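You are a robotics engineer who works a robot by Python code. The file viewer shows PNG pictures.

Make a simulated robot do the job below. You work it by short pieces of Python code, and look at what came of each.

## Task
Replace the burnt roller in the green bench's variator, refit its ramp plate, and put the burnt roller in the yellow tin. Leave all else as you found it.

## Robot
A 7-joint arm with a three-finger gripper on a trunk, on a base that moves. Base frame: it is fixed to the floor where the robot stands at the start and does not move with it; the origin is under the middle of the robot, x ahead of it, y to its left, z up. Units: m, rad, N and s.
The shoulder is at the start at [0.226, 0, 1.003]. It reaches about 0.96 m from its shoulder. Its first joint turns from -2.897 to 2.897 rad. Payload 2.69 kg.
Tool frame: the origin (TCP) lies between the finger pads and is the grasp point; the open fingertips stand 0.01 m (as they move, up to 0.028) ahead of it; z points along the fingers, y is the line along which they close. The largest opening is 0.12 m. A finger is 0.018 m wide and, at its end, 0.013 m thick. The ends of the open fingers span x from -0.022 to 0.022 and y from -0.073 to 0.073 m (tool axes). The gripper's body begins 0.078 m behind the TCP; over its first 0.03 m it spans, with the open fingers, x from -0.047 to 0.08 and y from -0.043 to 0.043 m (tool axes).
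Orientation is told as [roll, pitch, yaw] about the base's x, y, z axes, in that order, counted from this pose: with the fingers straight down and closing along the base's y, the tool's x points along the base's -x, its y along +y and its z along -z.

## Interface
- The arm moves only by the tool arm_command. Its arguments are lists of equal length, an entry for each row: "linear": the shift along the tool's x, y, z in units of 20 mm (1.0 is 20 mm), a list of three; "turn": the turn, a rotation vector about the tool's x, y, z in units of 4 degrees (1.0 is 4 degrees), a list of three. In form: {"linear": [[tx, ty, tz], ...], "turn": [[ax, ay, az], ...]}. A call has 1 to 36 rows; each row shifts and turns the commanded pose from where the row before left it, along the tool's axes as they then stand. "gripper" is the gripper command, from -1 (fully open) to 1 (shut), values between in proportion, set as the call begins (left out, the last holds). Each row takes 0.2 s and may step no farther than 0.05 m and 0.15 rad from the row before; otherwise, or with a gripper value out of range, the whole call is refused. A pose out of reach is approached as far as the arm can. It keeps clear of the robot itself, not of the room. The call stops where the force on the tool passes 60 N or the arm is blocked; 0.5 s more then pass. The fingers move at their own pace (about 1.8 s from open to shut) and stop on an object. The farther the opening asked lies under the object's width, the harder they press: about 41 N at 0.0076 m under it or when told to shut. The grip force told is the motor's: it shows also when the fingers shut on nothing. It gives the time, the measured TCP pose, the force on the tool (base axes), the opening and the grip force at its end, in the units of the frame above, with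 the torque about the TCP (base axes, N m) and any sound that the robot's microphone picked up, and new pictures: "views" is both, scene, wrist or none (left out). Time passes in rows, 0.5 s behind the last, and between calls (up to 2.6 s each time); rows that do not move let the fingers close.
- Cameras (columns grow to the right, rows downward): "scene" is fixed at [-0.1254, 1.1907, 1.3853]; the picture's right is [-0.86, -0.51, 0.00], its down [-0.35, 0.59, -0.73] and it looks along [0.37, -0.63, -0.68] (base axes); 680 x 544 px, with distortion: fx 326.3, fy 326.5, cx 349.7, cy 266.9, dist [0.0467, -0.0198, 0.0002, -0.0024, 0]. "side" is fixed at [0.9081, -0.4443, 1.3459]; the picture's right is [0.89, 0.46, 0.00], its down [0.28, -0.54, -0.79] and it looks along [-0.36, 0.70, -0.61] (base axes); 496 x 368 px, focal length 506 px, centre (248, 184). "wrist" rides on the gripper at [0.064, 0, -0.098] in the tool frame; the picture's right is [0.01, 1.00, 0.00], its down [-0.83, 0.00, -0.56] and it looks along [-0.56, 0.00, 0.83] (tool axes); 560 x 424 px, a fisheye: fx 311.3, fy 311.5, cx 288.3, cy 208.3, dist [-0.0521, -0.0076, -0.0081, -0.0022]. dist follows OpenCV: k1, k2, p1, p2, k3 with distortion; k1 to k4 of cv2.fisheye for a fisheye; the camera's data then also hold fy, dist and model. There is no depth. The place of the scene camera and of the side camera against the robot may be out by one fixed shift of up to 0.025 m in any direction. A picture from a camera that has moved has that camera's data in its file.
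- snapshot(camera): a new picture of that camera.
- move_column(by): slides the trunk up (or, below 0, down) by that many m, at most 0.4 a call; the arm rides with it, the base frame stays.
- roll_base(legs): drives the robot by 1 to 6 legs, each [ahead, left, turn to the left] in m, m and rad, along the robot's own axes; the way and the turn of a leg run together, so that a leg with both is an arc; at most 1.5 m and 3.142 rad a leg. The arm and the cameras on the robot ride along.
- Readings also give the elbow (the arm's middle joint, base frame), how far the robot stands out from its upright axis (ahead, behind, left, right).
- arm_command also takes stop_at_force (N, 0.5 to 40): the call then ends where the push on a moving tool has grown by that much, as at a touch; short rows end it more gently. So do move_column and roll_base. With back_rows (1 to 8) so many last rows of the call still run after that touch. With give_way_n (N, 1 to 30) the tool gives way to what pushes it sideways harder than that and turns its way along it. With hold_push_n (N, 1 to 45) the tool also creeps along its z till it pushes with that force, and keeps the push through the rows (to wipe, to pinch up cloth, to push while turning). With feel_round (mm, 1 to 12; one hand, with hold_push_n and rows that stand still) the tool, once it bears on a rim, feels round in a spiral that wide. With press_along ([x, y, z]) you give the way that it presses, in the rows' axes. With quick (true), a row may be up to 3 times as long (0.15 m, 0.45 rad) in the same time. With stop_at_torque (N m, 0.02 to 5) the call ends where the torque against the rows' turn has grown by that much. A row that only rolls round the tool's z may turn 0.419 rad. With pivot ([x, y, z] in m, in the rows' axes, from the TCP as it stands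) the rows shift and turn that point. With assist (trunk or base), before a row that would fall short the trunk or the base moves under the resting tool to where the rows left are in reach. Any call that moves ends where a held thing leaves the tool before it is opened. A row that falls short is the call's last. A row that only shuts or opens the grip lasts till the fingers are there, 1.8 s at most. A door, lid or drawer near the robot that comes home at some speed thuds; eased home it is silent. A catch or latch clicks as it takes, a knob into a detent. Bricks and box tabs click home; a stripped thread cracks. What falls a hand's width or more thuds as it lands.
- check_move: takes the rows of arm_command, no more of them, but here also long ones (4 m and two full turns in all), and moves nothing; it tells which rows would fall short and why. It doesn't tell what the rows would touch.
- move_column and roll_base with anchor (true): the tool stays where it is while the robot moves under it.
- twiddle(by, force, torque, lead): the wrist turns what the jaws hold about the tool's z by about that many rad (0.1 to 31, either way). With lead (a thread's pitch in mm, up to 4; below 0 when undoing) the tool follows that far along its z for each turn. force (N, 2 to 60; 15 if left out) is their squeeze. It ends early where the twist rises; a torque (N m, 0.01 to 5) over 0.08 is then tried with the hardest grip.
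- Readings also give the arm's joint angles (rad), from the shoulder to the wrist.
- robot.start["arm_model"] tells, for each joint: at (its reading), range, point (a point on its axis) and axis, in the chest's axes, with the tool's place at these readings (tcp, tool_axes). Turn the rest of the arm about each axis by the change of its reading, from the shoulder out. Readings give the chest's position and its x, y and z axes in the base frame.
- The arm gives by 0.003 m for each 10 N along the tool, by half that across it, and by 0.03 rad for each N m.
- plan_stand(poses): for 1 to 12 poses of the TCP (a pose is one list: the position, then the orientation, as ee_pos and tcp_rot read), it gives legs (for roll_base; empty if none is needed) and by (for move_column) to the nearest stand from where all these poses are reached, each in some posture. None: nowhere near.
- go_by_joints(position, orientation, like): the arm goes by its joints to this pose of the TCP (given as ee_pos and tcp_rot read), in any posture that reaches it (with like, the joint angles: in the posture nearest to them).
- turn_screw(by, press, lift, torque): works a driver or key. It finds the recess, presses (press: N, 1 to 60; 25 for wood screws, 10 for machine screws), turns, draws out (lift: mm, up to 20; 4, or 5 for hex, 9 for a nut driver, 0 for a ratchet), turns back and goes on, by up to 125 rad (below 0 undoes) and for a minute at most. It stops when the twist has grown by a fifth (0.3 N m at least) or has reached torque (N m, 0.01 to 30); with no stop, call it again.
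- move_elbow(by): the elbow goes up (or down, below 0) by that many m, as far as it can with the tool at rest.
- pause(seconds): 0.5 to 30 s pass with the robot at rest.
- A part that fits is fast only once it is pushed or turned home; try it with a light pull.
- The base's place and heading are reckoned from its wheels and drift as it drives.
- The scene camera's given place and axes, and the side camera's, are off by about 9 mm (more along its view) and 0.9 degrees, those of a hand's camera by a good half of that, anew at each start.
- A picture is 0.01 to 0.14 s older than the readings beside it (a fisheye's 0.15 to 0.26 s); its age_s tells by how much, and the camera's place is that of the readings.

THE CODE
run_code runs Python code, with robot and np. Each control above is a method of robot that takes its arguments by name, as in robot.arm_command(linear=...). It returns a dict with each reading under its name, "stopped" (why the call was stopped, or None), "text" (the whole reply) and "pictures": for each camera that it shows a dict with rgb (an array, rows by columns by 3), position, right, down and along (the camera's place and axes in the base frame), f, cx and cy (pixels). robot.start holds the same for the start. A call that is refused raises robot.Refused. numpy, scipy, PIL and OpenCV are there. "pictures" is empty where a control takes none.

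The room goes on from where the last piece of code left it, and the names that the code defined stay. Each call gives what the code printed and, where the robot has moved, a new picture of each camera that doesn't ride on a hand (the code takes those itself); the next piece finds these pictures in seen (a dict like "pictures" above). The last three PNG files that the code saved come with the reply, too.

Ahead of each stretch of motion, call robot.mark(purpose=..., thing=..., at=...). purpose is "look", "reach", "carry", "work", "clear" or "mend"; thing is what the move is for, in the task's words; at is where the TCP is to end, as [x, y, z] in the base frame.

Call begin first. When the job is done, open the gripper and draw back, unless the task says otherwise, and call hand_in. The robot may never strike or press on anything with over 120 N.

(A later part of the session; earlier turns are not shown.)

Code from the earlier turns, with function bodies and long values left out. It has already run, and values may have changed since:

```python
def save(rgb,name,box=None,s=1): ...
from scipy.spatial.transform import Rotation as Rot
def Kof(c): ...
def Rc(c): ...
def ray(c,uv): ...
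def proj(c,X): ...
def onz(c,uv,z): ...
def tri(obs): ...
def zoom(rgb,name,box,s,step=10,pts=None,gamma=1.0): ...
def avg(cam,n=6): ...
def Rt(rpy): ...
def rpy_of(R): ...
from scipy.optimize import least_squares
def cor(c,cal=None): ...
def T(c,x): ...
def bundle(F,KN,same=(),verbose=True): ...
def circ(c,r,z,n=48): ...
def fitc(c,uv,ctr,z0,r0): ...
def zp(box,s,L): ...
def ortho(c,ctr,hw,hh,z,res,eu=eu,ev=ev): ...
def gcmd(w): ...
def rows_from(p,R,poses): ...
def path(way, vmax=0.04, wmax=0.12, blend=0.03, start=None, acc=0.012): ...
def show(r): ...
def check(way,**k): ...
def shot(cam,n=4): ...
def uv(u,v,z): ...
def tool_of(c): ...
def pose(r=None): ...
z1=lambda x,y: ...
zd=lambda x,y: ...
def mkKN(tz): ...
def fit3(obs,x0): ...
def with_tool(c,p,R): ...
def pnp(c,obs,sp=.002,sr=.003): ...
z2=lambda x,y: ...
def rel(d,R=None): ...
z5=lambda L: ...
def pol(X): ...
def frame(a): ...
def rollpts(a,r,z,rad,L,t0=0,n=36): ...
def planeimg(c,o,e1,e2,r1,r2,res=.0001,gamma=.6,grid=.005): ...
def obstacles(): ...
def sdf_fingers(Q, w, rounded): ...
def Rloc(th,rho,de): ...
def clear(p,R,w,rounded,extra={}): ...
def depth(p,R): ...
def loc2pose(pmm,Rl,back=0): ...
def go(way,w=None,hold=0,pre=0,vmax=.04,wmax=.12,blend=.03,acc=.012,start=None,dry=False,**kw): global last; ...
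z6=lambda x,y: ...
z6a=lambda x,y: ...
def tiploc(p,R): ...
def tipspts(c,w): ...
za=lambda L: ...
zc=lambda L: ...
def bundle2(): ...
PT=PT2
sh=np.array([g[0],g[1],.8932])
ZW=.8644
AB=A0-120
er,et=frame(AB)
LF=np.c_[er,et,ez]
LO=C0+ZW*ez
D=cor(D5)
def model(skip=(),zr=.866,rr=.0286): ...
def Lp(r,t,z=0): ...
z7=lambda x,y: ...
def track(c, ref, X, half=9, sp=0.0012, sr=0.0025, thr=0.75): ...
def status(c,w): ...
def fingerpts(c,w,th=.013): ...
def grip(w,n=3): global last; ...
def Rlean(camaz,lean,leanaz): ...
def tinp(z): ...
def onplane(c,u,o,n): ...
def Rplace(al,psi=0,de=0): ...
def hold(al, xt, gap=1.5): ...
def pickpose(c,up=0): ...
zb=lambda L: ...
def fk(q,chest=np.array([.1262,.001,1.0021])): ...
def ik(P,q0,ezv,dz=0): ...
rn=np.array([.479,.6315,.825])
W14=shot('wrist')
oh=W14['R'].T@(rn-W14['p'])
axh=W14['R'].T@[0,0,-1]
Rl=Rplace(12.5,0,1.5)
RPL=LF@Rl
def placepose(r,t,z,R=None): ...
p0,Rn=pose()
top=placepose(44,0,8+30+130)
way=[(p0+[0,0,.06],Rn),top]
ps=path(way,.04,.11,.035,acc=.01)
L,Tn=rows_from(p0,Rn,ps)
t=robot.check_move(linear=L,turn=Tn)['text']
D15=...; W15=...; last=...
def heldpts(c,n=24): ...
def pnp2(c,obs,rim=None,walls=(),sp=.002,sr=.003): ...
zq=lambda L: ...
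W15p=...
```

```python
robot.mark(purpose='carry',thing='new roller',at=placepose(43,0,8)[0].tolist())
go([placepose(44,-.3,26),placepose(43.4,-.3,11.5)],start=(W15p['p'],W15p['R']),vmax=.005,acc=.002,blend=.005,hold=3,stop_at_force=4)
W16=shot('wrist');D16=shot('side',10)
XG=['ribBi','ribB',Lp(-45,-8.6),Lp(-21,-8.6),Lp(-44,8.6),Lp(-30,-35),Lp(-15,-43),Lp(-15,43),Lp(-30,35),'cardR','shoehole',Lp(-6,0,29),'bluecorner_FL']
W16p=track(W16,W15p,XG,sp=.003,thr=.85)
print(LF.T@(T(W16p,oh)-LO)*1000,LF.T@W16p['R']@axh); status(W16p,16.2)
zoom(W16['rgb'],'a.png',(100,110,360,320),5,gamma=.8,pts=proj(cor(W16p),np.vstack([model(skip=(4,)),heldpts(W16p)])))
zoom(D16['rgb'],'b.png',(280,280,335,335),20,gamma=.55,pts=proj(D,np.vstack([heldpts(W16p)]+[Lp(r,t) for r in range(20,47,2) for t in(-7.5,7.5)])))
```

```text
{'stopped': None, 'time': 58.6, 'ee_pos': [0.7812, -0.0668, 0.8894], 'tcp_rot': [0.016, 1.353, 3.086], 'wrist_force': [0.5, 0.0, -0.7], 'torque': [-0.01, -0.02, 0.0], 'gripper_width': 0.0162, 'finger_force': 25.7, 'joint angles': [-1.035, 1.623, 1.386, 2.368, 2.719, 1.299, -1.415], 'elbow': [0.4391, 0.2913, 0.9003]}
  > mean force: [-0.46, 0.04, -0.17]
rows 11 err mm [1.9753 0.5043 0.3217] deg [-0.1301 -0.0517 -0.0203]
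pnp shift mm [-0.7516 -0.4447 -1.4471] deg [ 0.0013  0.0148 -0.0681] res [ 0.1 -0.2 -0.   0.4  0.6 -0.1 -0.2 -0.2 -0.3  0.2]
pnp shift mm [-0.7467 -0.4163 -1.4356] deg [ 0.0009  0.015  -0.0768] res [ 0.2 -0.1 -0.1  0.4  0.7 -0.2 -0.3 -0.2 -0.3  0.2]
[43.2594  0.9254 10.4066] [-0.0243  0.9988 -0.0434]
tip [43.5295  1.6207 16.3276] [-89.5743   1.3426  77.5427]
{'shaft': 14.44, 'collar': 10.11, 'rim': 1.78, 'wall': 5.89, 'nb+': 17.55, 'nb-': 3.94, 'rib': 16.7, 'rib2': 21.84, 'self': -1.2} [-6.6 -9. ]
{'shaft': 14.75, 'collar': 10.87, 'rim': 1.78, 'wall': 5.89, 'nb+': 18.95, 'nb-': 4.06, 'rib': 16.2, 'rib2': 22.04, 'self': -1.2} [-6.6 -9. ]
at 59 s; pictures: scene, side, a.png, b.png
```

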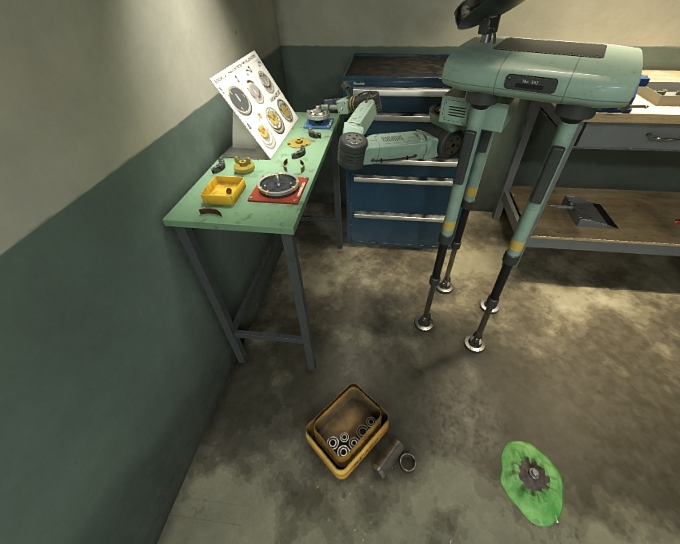

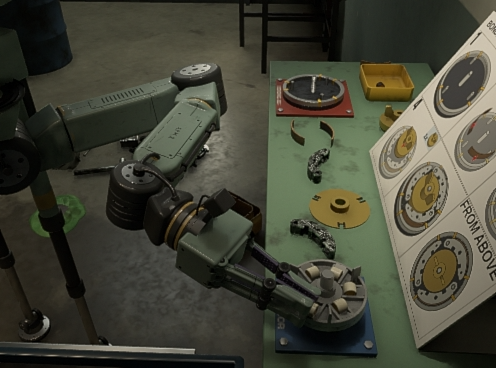

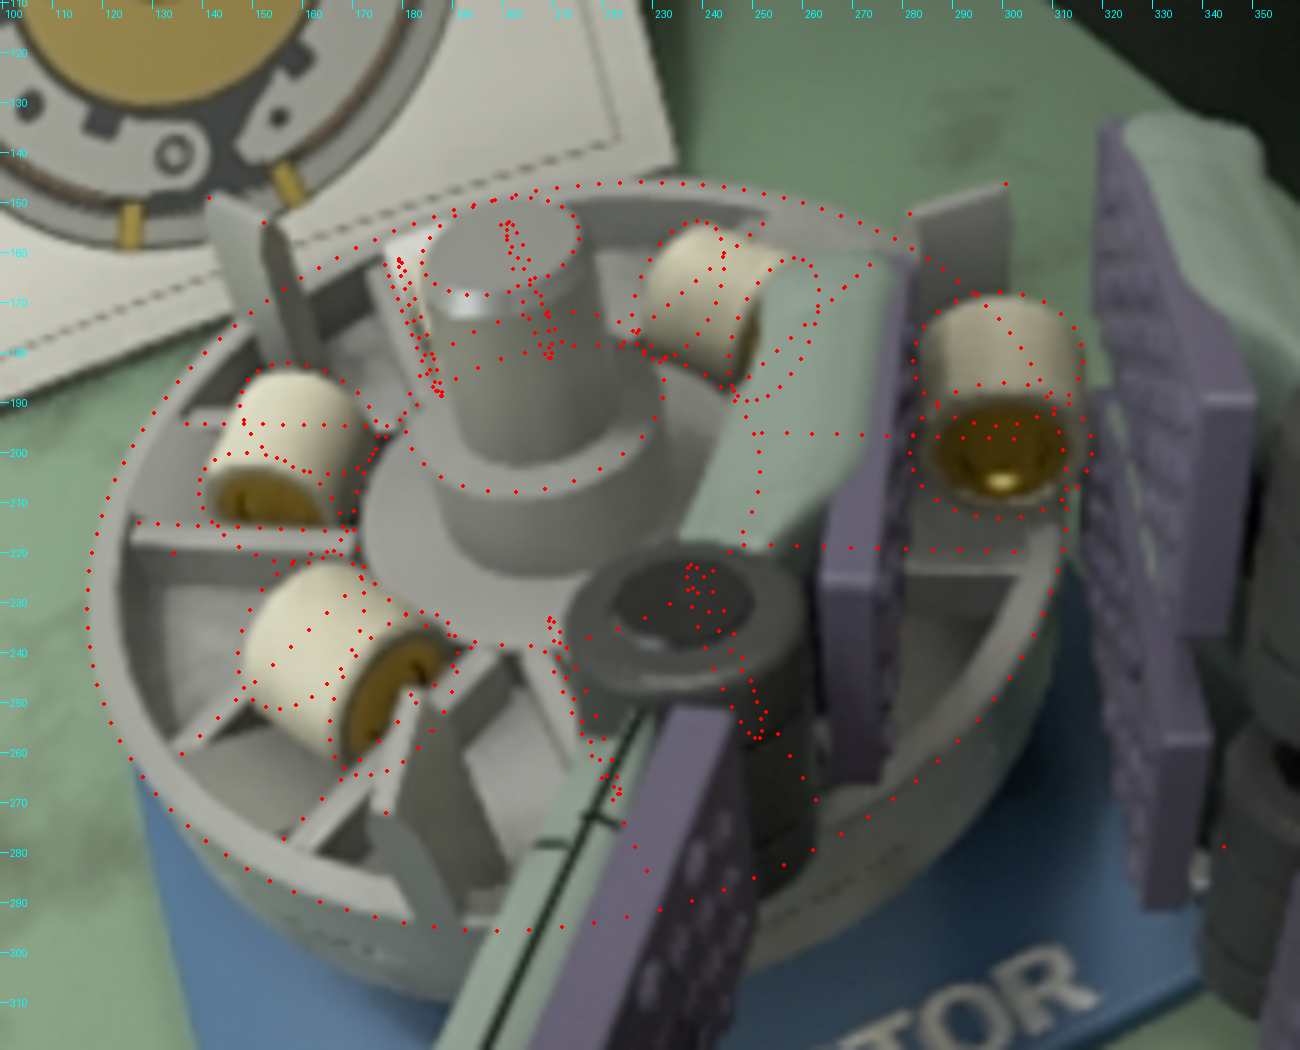

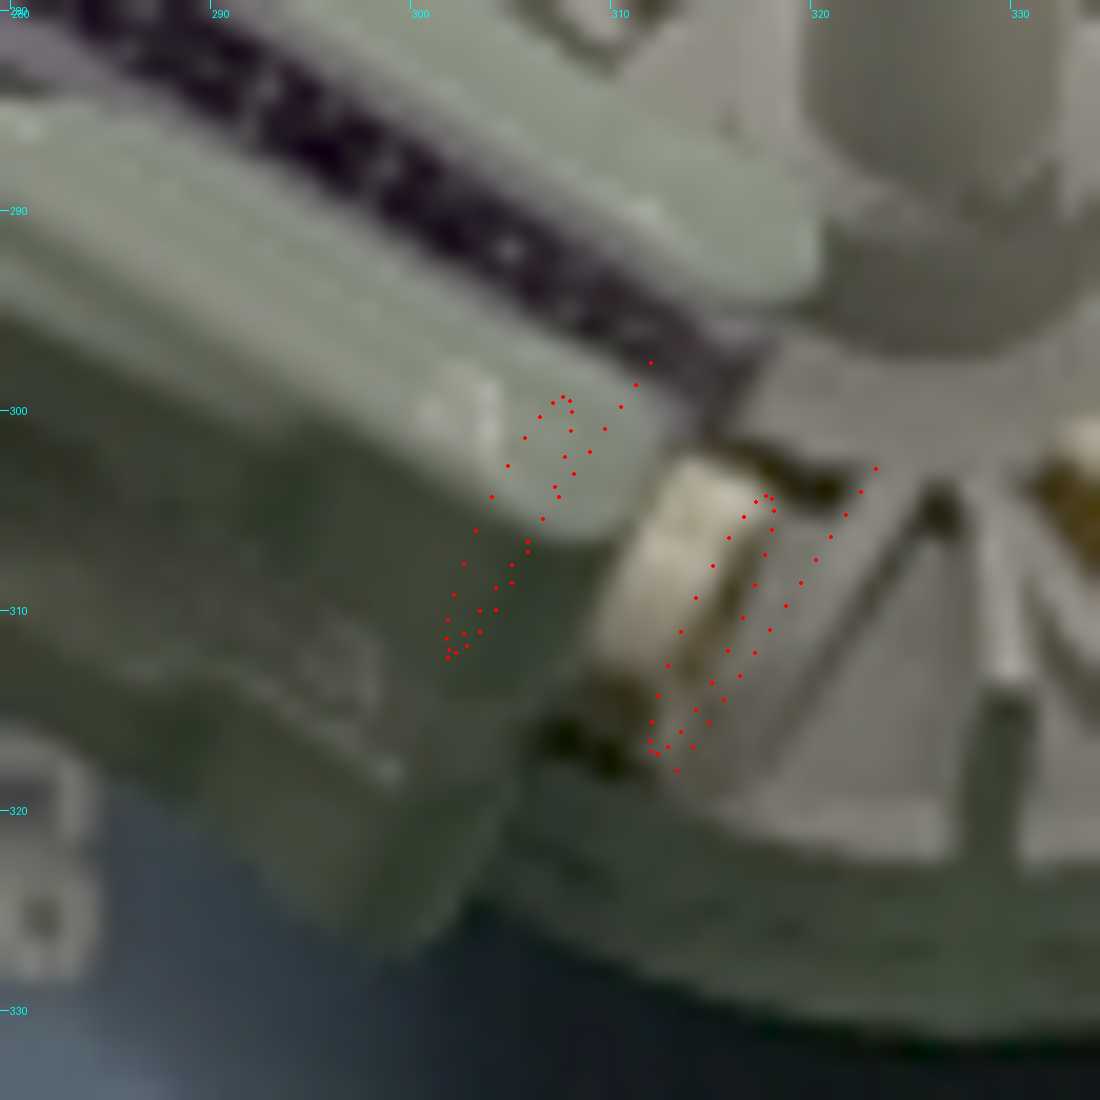

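```python
go([placepose(42.6,0,9.6),placepose(42.3,0,7.0)],start=(W16p['p'],W16p['R']),vmax=.0012,acc=.002,blend=0,hold=3,stop_at_force=2.5)
def look17(ref):
    W=shot('wrist');Dd=shot('side',10)
    Wp=track(W,ref,XG+['ribAi','ribAo','ribCo','ribCi'],sp=.003,thr=.85)
    print('roller',LF.T@(T(Wp,oh)-LO)*1000,LF.T@Wp['R']@axh); status(Wp,last['gripper_width']*1000)
    zoom(W['rgb'],'a.png',(220,130,350,260),9,gamma=.7,pts=proj(cor(Wp),np.vstack([model(skip=(4,)),heldpts(Wp)])))
    zoom(Dd['rgb'],'b.png',(280,280,335,335),20,gamma=.55,pts=proj(D,np.vstack([heldpts(Wp)]+[Lp(r,t) for r in range(20,47,2) for t in(-7.5,7.5)])))
    return Wp
W17p=look17(W16p)
```

```text
{'stopped': "stopped in row 5: the force on the tool changed by as much as was asked; the commanded pose now lies on the row's line, as far along as the tool got", 'time': 60.2, 'ee_pos': [0.7798, -0.0655, 0.8878], 'tcp_rot': [-0.015, 1.356, 3.053], 'wrist_force': [0.9, 0.2, -0.1], 'torque': [0.01, -0.01, 0.02], 'gripper_width': 0.0162, 'finger_force': 25.8, 'joint angles': [-1.04, 1.62, 1.389, 2.377, 2.726, 1.3, -1.412], 'elbow': [0.439, 0.2908, 0.9001]}
  > stopped in row 5: the force on the tool changed by as much as was asked; the commanded pose now lies on the row's line, as far along as the tool got
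rows 7 err mm [0.8683 1.16   4.1868] deg [ 0.1091 -0.2551  0.0296]
pnp shift mm [-1.424  -0.7486 -2.4   ] deg [ 0.0054  0.0086 -0.0865] res [-0.3 -0.7  0.  -1.  -0.5  0.4 -0.2  0.4 -0.5  0.5 -0.5  0.7 -0.4  0.7 -0.2  0.2  0.2  1.6 -0.2 -0.2  0.4 -1.   2.  -2.5 -0.3  0.2 -0.6  0.1  0.6
  0.3  0.7  0.2]
pnp shift mm [-1.3359 -0.6644 -2.569 ] deg [ 0.0331  0.006  -0.1105] res [-0.4 -0.6  0.1 -0.9 -0.5  0.3 -0.2  0.4 -0.4  0.4 -0.5  0.6 -0.4  0.7 -0.2  0.4  0.3  1.5 -0.3 -0.2  0.5 -1.1  1.8 -2.5 -0.4  0.3 -0.4  0.2  0.5
  0.2  0.6  0.2]
roller [41.8564 -0.4654  8.7275] [-0.0248  0.9989 -0.0401]
tip [42.1563  0.2109 14.6493] [-89.855    1.421   77.7341]
{'shaft': 13.06, 'collar': 8.74, 'rim': 0.36, 'wall': 4.41, 'nb+': 18.07, 'nb-': 1.57, 'rib': 17.75, 'rib2': 20.43, 'self': -2.67} [-7.7  5.1]
{'shaft': 13.58, 'collar': 9.69, 'rim': 0.36, 'wall': 4.41, 'nb+': 19.19, 'nb-': 1.69, 'rib': 17.29, 'rib2': 20.63, 'self': -2.67} [-7.7  5.1]
at 60 s; pictures: scene, side, a.png, b.png
```

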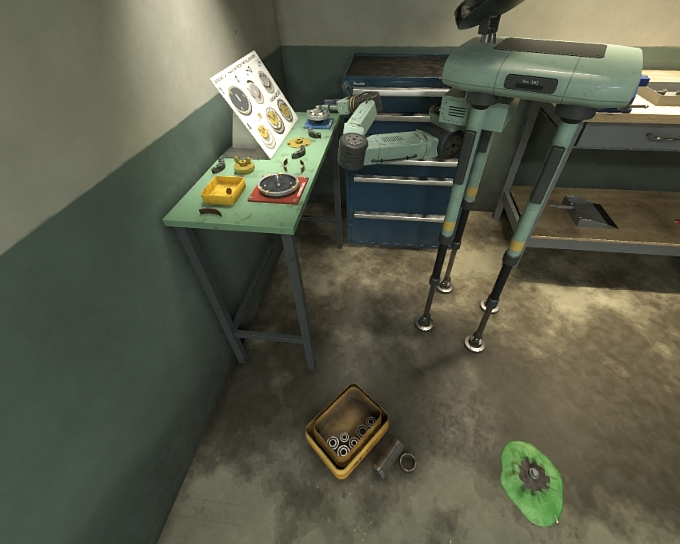

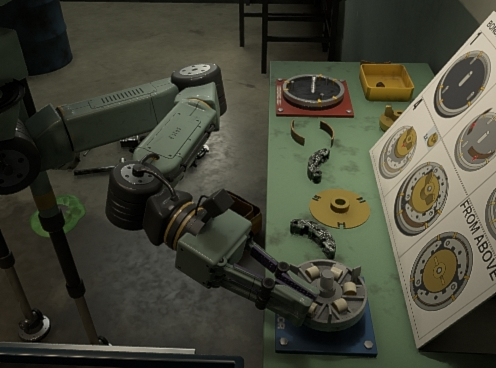

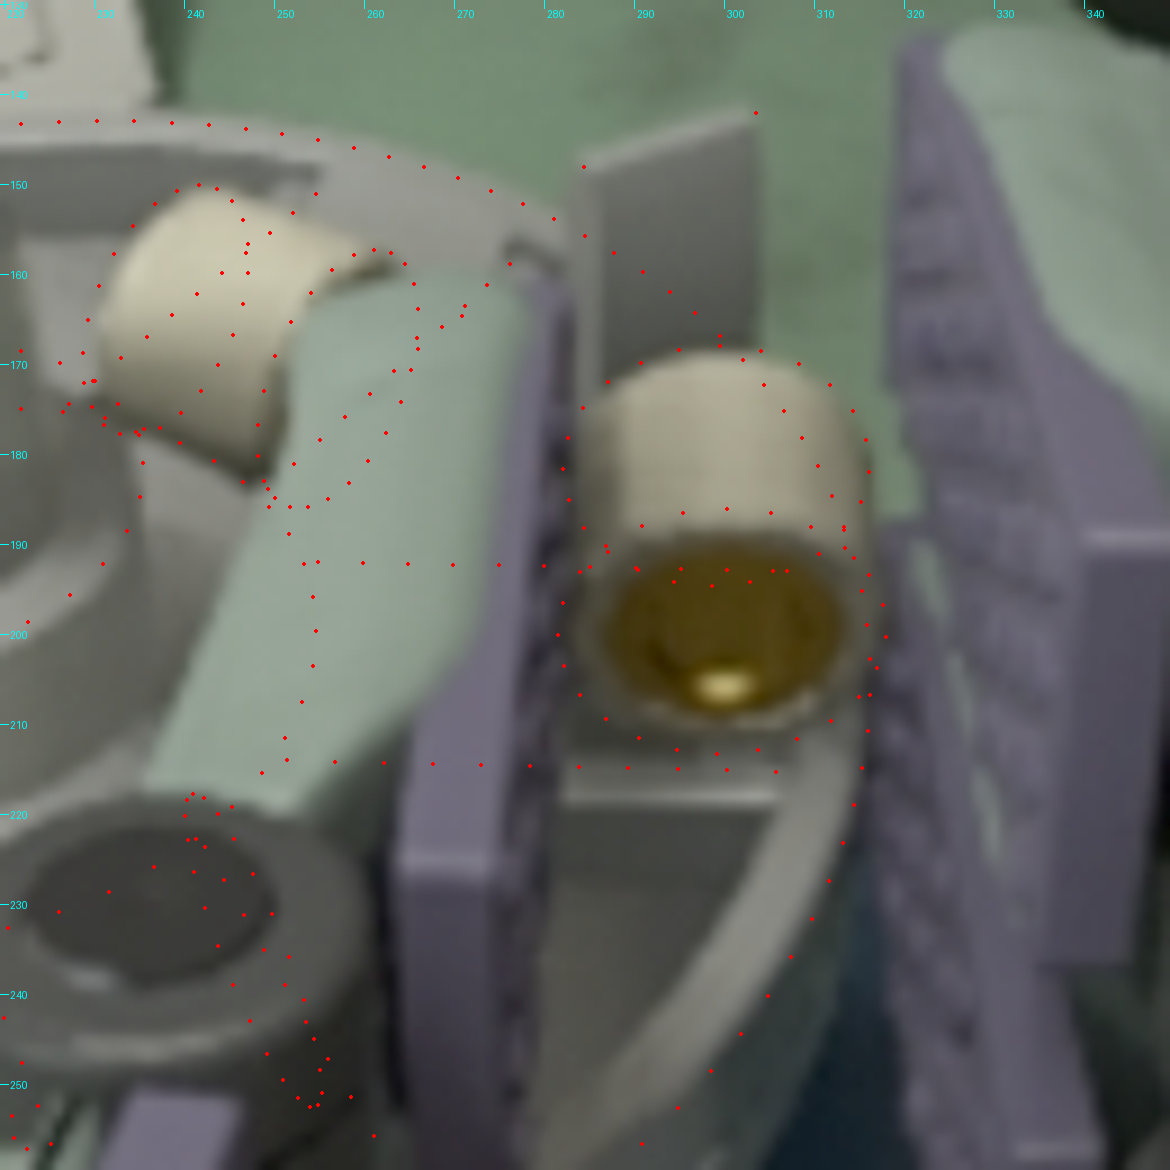

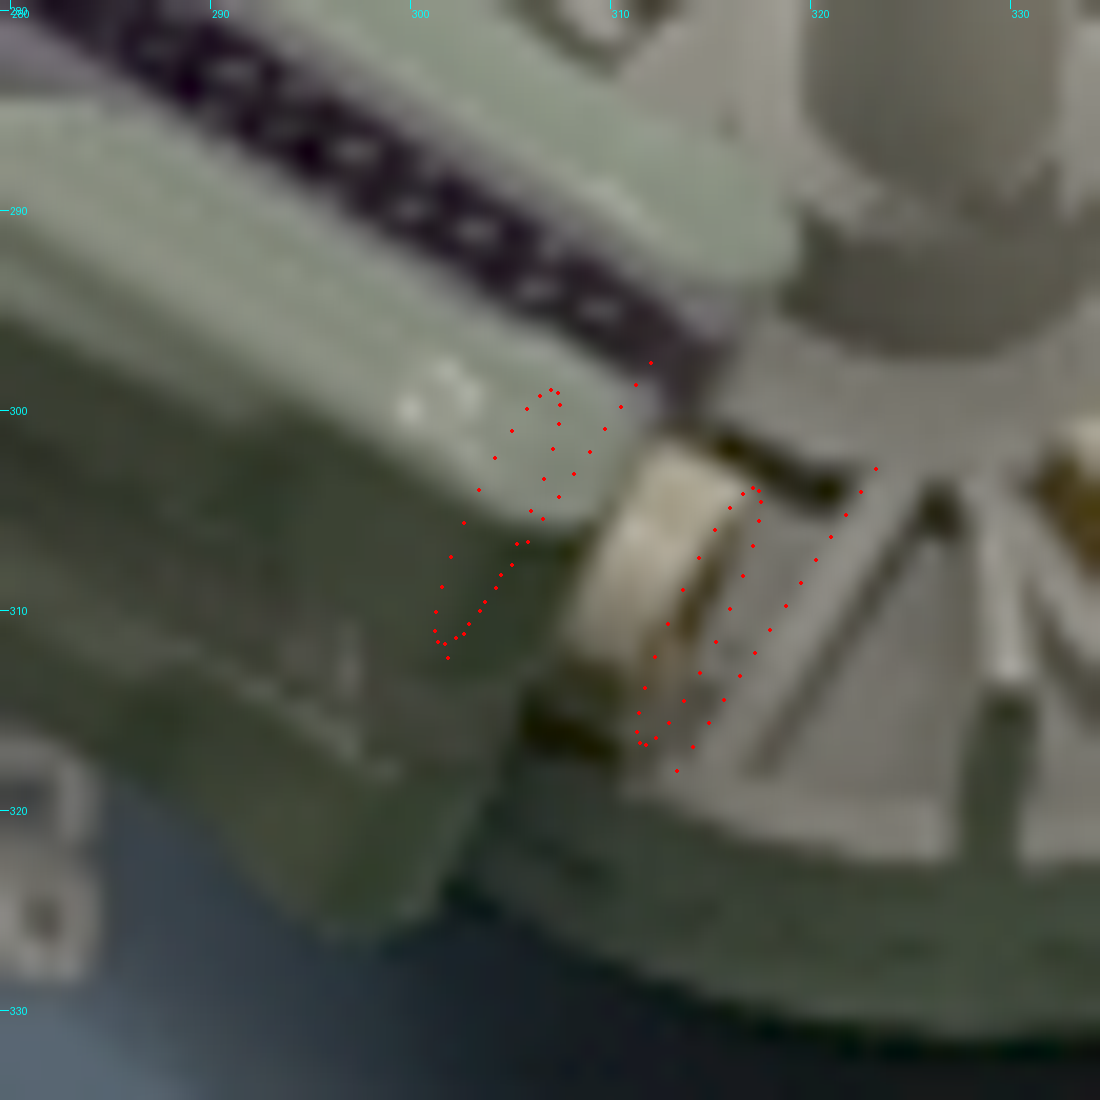

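```python
go([rel(LF@np.array([.0002,.0005,-.0008]))],hold=3)
W18p=look17(W16p)
```

```text
{'stopped': None, 'time': 61.0, 'ee_pos': [0.7799, -0.0657, 0.8878], 'tcp_rot': [-0.02, 1.356, 3.049], 'wrist_force': [-1.2, 1.6, 2.5], 'torque': [0.01, -0.05, 0.05], 'gripper_width': 0.0162, 'finger_force': 25.8, 'joint angles': [-1.038, 1.62, 1.393, 2.375, 2.731, 1.304, -1.414], 'elbow': [0.4375, 0.2905, 0.9021]}
  > mean force: [-0.24, 1.56, 2.34]
rows 4 err mm [-1.1471 -0.665   0.7282] deg [ 0.0281 -0.1613 -0.0383]
pnp shift mm [-0.6703 -0.0233 -2.3483] deg [0.0288 0.0578 0.0205] res [-0.5 -0.9 -0.2 -1.  -0.5  0.4 -0.2  0.4 -0.4  0.4 -0.5  0.6 -0.5  0.8 -0.   0.4  0.1  1.6 -0.3 -0.1  0.5 -0.8  1.9 -2.2 -0.1  0.  -0.2 -0.1  0.4
  0.2  0.4  0.3]
pnp shift mm [-0.5755  0.0602 -2.4938] deg [0.055  0.0551 0.0004] res [-0.5 -0.7 -0.3 -1.  -0.4  0.5 -0.1  0.6 -0.3  0.5 -0.5  0.6 -0.4  0.7 -0.   0.3 -0.   1.5 -0.3 -0.1  0.5 -0.8  1.6 -2.3 -0.3  0.2 -0.1 -0.3  0.5
  0.2  0.6  0.2]
roller [41.9903 -0.3355  8.7806] [-0.0261  0.9989 -0.0382]
tip [42.2956  0.3302 14.7034] [-89.8992   1.5046  77.8419]
{'shaft': 13.2, 'collar': 8.88, 'rim': 0.49, 'wall': 4.54, 'nb+': 18.02, 'nb-': 1.71, 'rib': 17.66, 'rib2': 20.63, 'self': -2.59} [-7.6  5.2]
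{'shaft': 13.72, 'collar': 9.81, 'rim': 0.49, 'wall': 4.54, 'nb+': 19.17, 'nb-': 1.84, 'rib': 17.2, 'rib2': 20.83, 'self': -2.59} [-7.6  5.2]
at 61 s; pictures: scene, side, a.png, b.png
```

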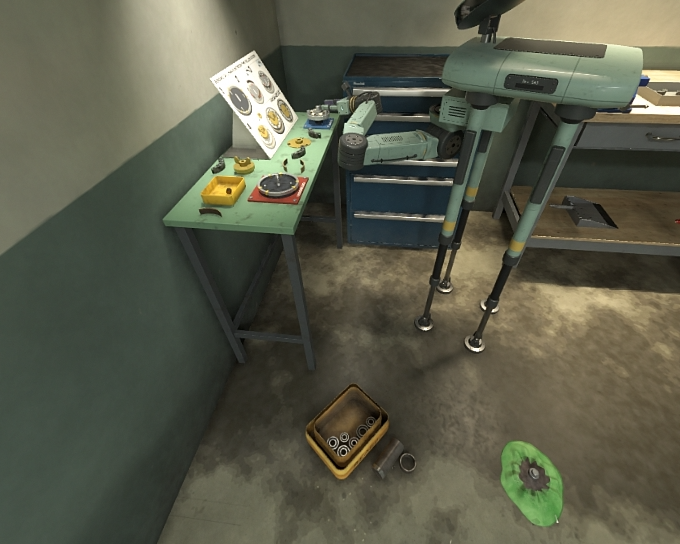

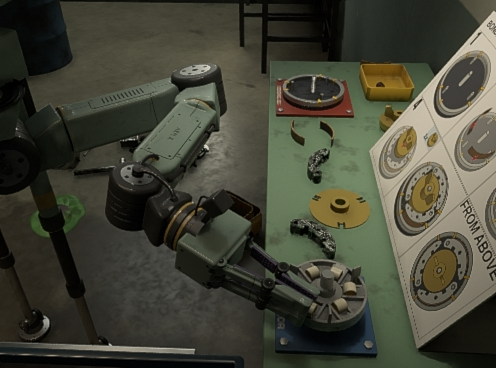

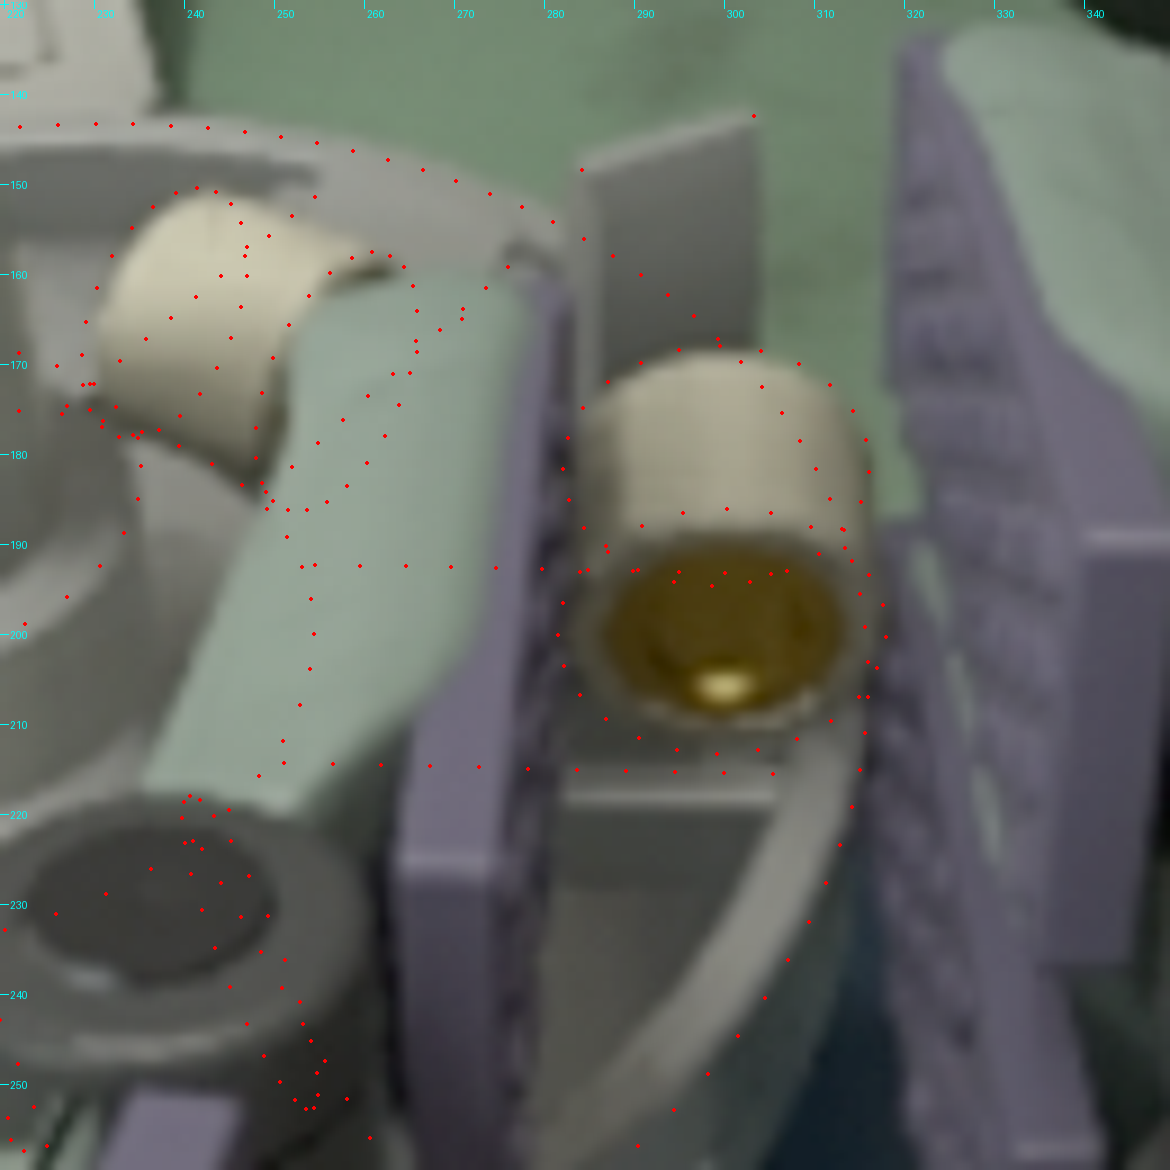

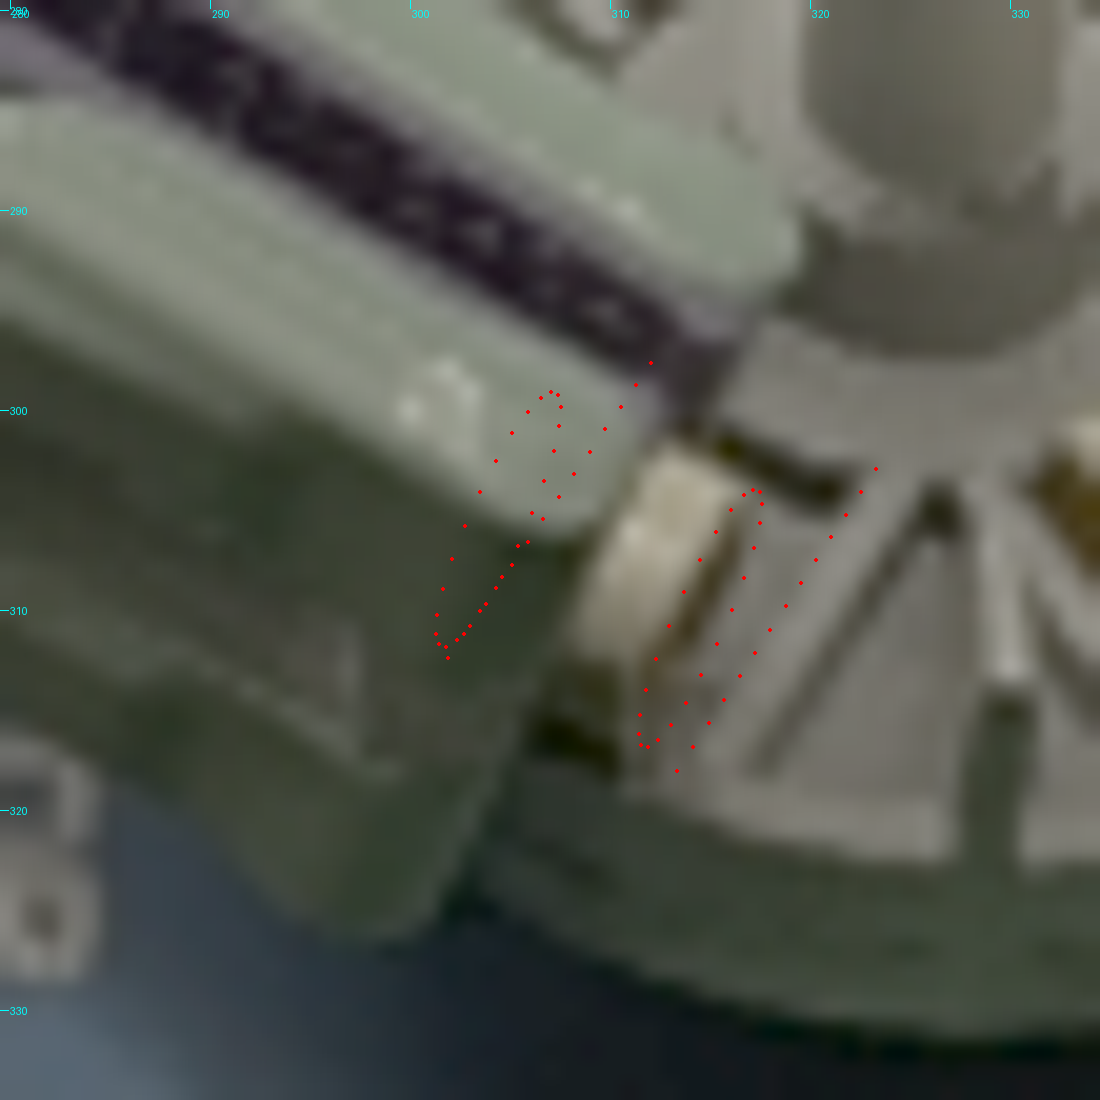

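```python
robot.mark(purpose='clear',thing='new roller',at=(pose()[0]+[0,0,.03]).tolist())
go([rel([0,0,.0008])],w=.0205,hold=3)
W19p=look17(W18p)
```

```text
{'stopped': None, 'time': 62.2, 'ee_pos': [0.78, -0.0657, 0.8878], 'tcp_rot': [-0.02, 1.356, 3.049], 'wrist_force': [0.1, 0.1, -0.6], 'torque': [0.0, 0.0, -0.04], 'gripper_width': 0.0208, 'finger_force': 0.0, 'joint angles': [-1.038, 1.62, 1.391, 2.377, 2.731, 1.306, -1.414], 'elbow': [0.4375, 0.2905, 0.9021]}
  > mean force: [0.11, -0.14, -0.04]
rows 4 err mm [ 0.1  0.  -0.7] deg [ 0.  0. -0.]
pnp shift mm [-0.7123 -0.1021 -2.4594] deg [-0.0335  0.0489  0.0501] res [ 0.2 -0.1 -0.1 -0.1  0.1 -0.   0.  -0.1 -0.2  0.1 -0.1 -0.1 -0.2 -0.2 -0.1 -0.  -0.2 -0.   0.2  0.1 -0.3 -0.4 -0.1 -0.1  1.4  0.7 -0.1 -0.1 -0.2
 -0.1 -0.4  0.4  0.   0.3]
pnp shift mm [-0.656  -0.0633 -2.5496] deg [-0.0048  0.0405  0.0143] res [ 0.2 -0.   0.1 -0.2  0.1 -0.2  0.  -0.1  0.2 -0.3 -0.2 -0.1 -0.1 -0.  -0.2  0.1 -0.2 -0.   0.2  0.1 -0.2 -0.2 -0.2 -0.1  0.9  0.6 -0.3  0.3  0.2
 -0.4 -0.3  0.3 -0.1  0.3]
roller [42.1167 -0.2998  8.8332] [-0.0263  0.9989 -0.0379]
tip [42.4159  0.3638 14.7565] [-89.8395   1.5061  77.8609]
{'shaft': 11.02, 'collar': 6.71, 'rim': 2.93, 'wall': 6.98, 'nb+': 17.58, 'nb-': 0.89, 'rib': 17.9, 'rib2': 18.46, 'self': -2.55} [-7.6  5.2]
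{'shaft': 11.55, 'collar': 7.71, 'rim': 2.92, 'wall': 6.98, 'nb+': 18.33, 'nb-': 0.91, 'rib': 17.5, 'rib2': 18.66, 'self': -2.55} [-7.6  5.2]
at 62 s; pictures: scene, side, a.png, b.png
```

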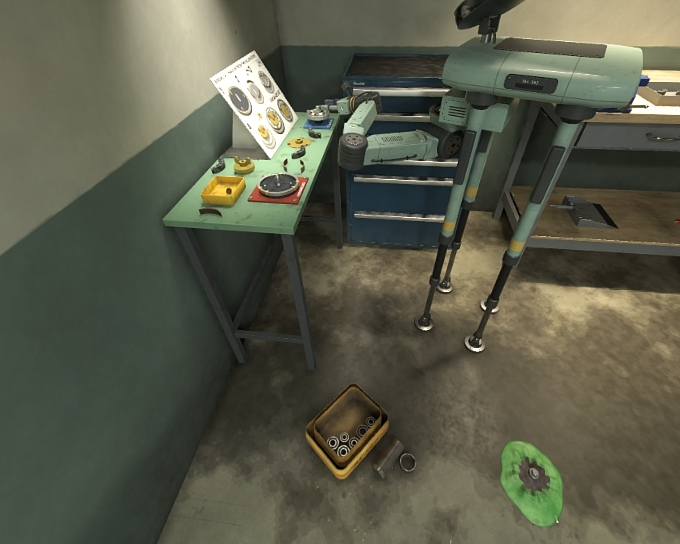

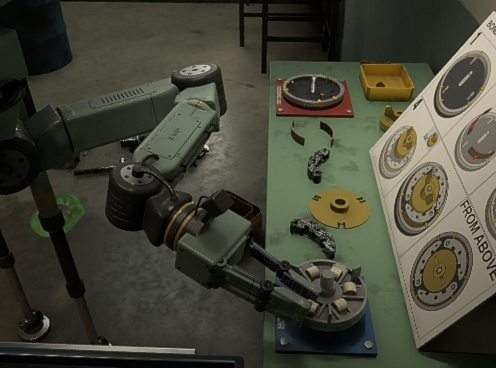

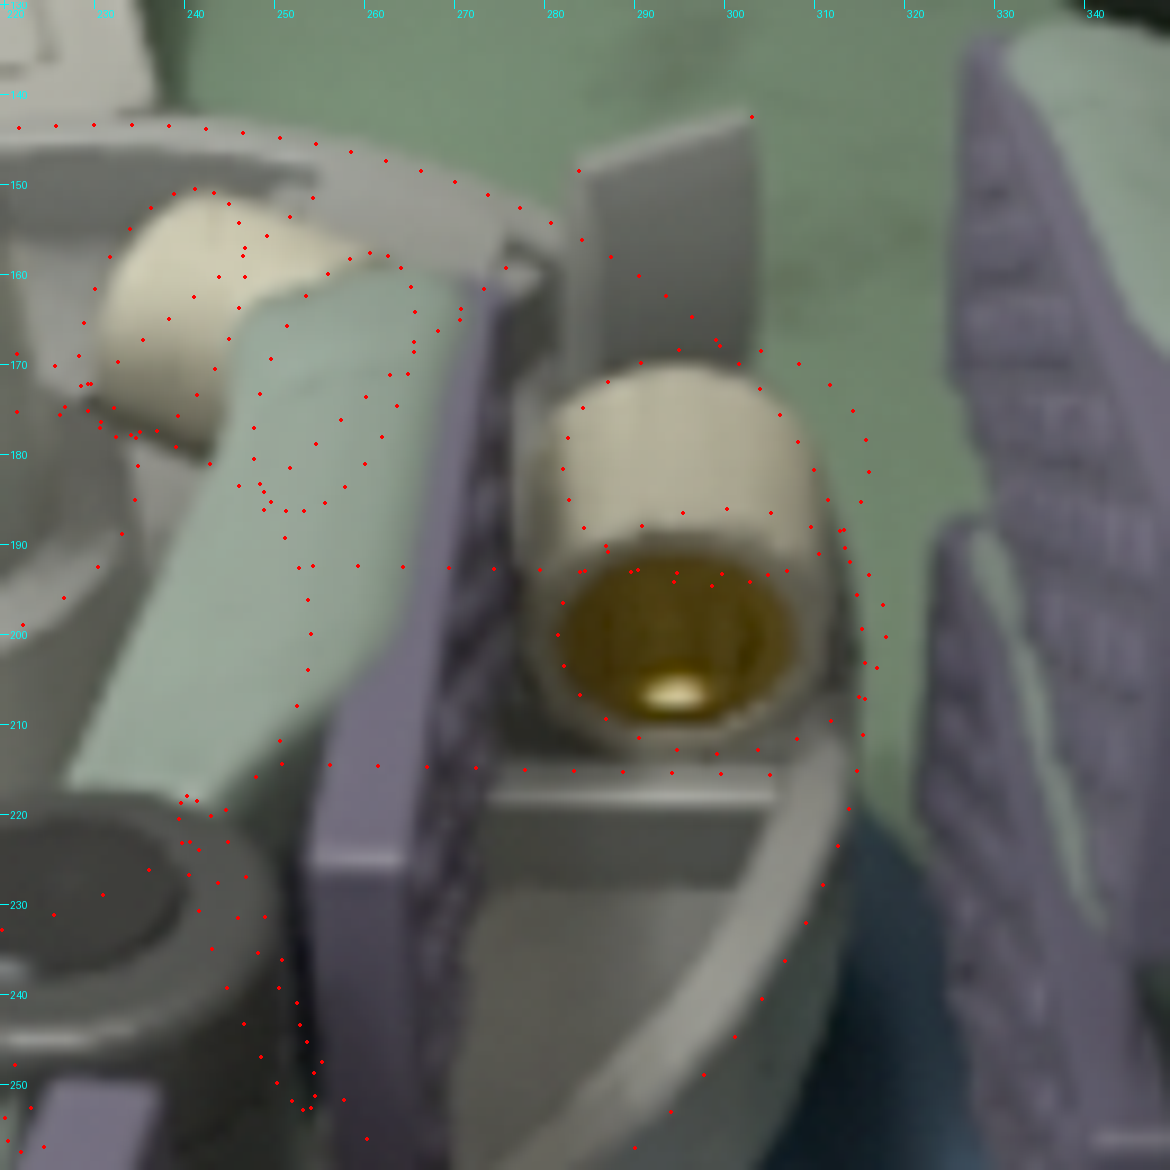

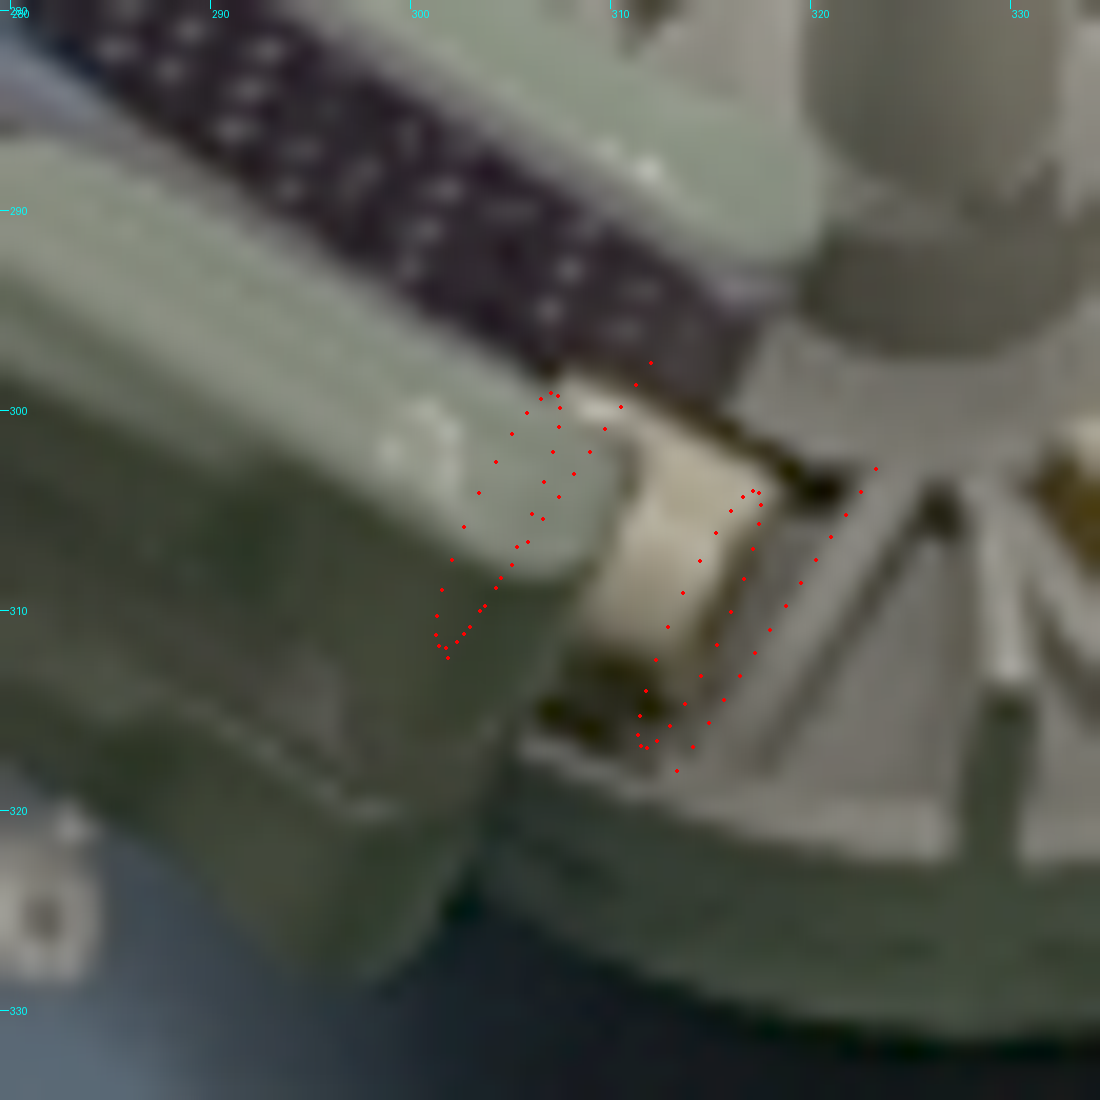

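```python
go([rel([0,0,.028])],w=.029,pre=2,vmax=.008,acc=.002,hold=1)
W20=shot('wrist');D20=shot('side',10)
W20p=track(W20,W15p,XG+['ribAi','ribAo'],sp=.003,thr=.85)
zoom(W20['rgb'],'a.png',(120,150,350,340),5.6,gamma=.8,pts=proj(cor(W20p),rollpts(AB,.0289,.8655,.008,.013,n=24)))
zoom(D20['rgb'],'b.png',(275,245,375,340),12,gamma=.6,pts=proj(D,rollpts(AB,.0289,.8655,.008,.013,n=24)))
```

```text
{'stopped': None, 'time': 64.8, 'ee_pos': [0.7811, -0.0665, 0.9145], 'tcp_rot': [-0.022, 1.356, 3.049], 'wrist_force': [0.4, 0.3, 0.6], 'torque': [0.0, 0.02, -0.02], 'gripper_width': 0.0288, 'finger_force': 0.1, 'joint angles': [-1.035, 1.651, 1.319, 2.356, 2.649, 1.309, -1.381], 'elbow': [0.4388, 0.291, 0.9126]}
rows 11 err mm [ 0.5525  0.3308 -1.1532] deg [0.0647 0.1722 0.0257]
pnp shift mm [-1.0675 -0.1803 -1.6648] deg [0.0384 0.0467 0.0364] res [-0.1  0.1  1.1 -0.4 -0.2  0.  -0.   0.1 -0.2  0.1 -0.2 -0.  -0.8  0.3 -0.3  0.3  0.1  0.1  0.5 -0.3]
pnp shift mm [-1.125  -0.2121 -1.5991] deg [0.0281 0.046  0.0501] res [-0.2  0.1  1.2 -0.5 -0.1 -0.1  0.1  0.  -0.4  0.3 -0.3 -0.  -0.7  0.2 -0.3  0.3  0.1  0.1  0.5 -0.4]
at 65 s; pictures: scene, side, a.png, b.png
```

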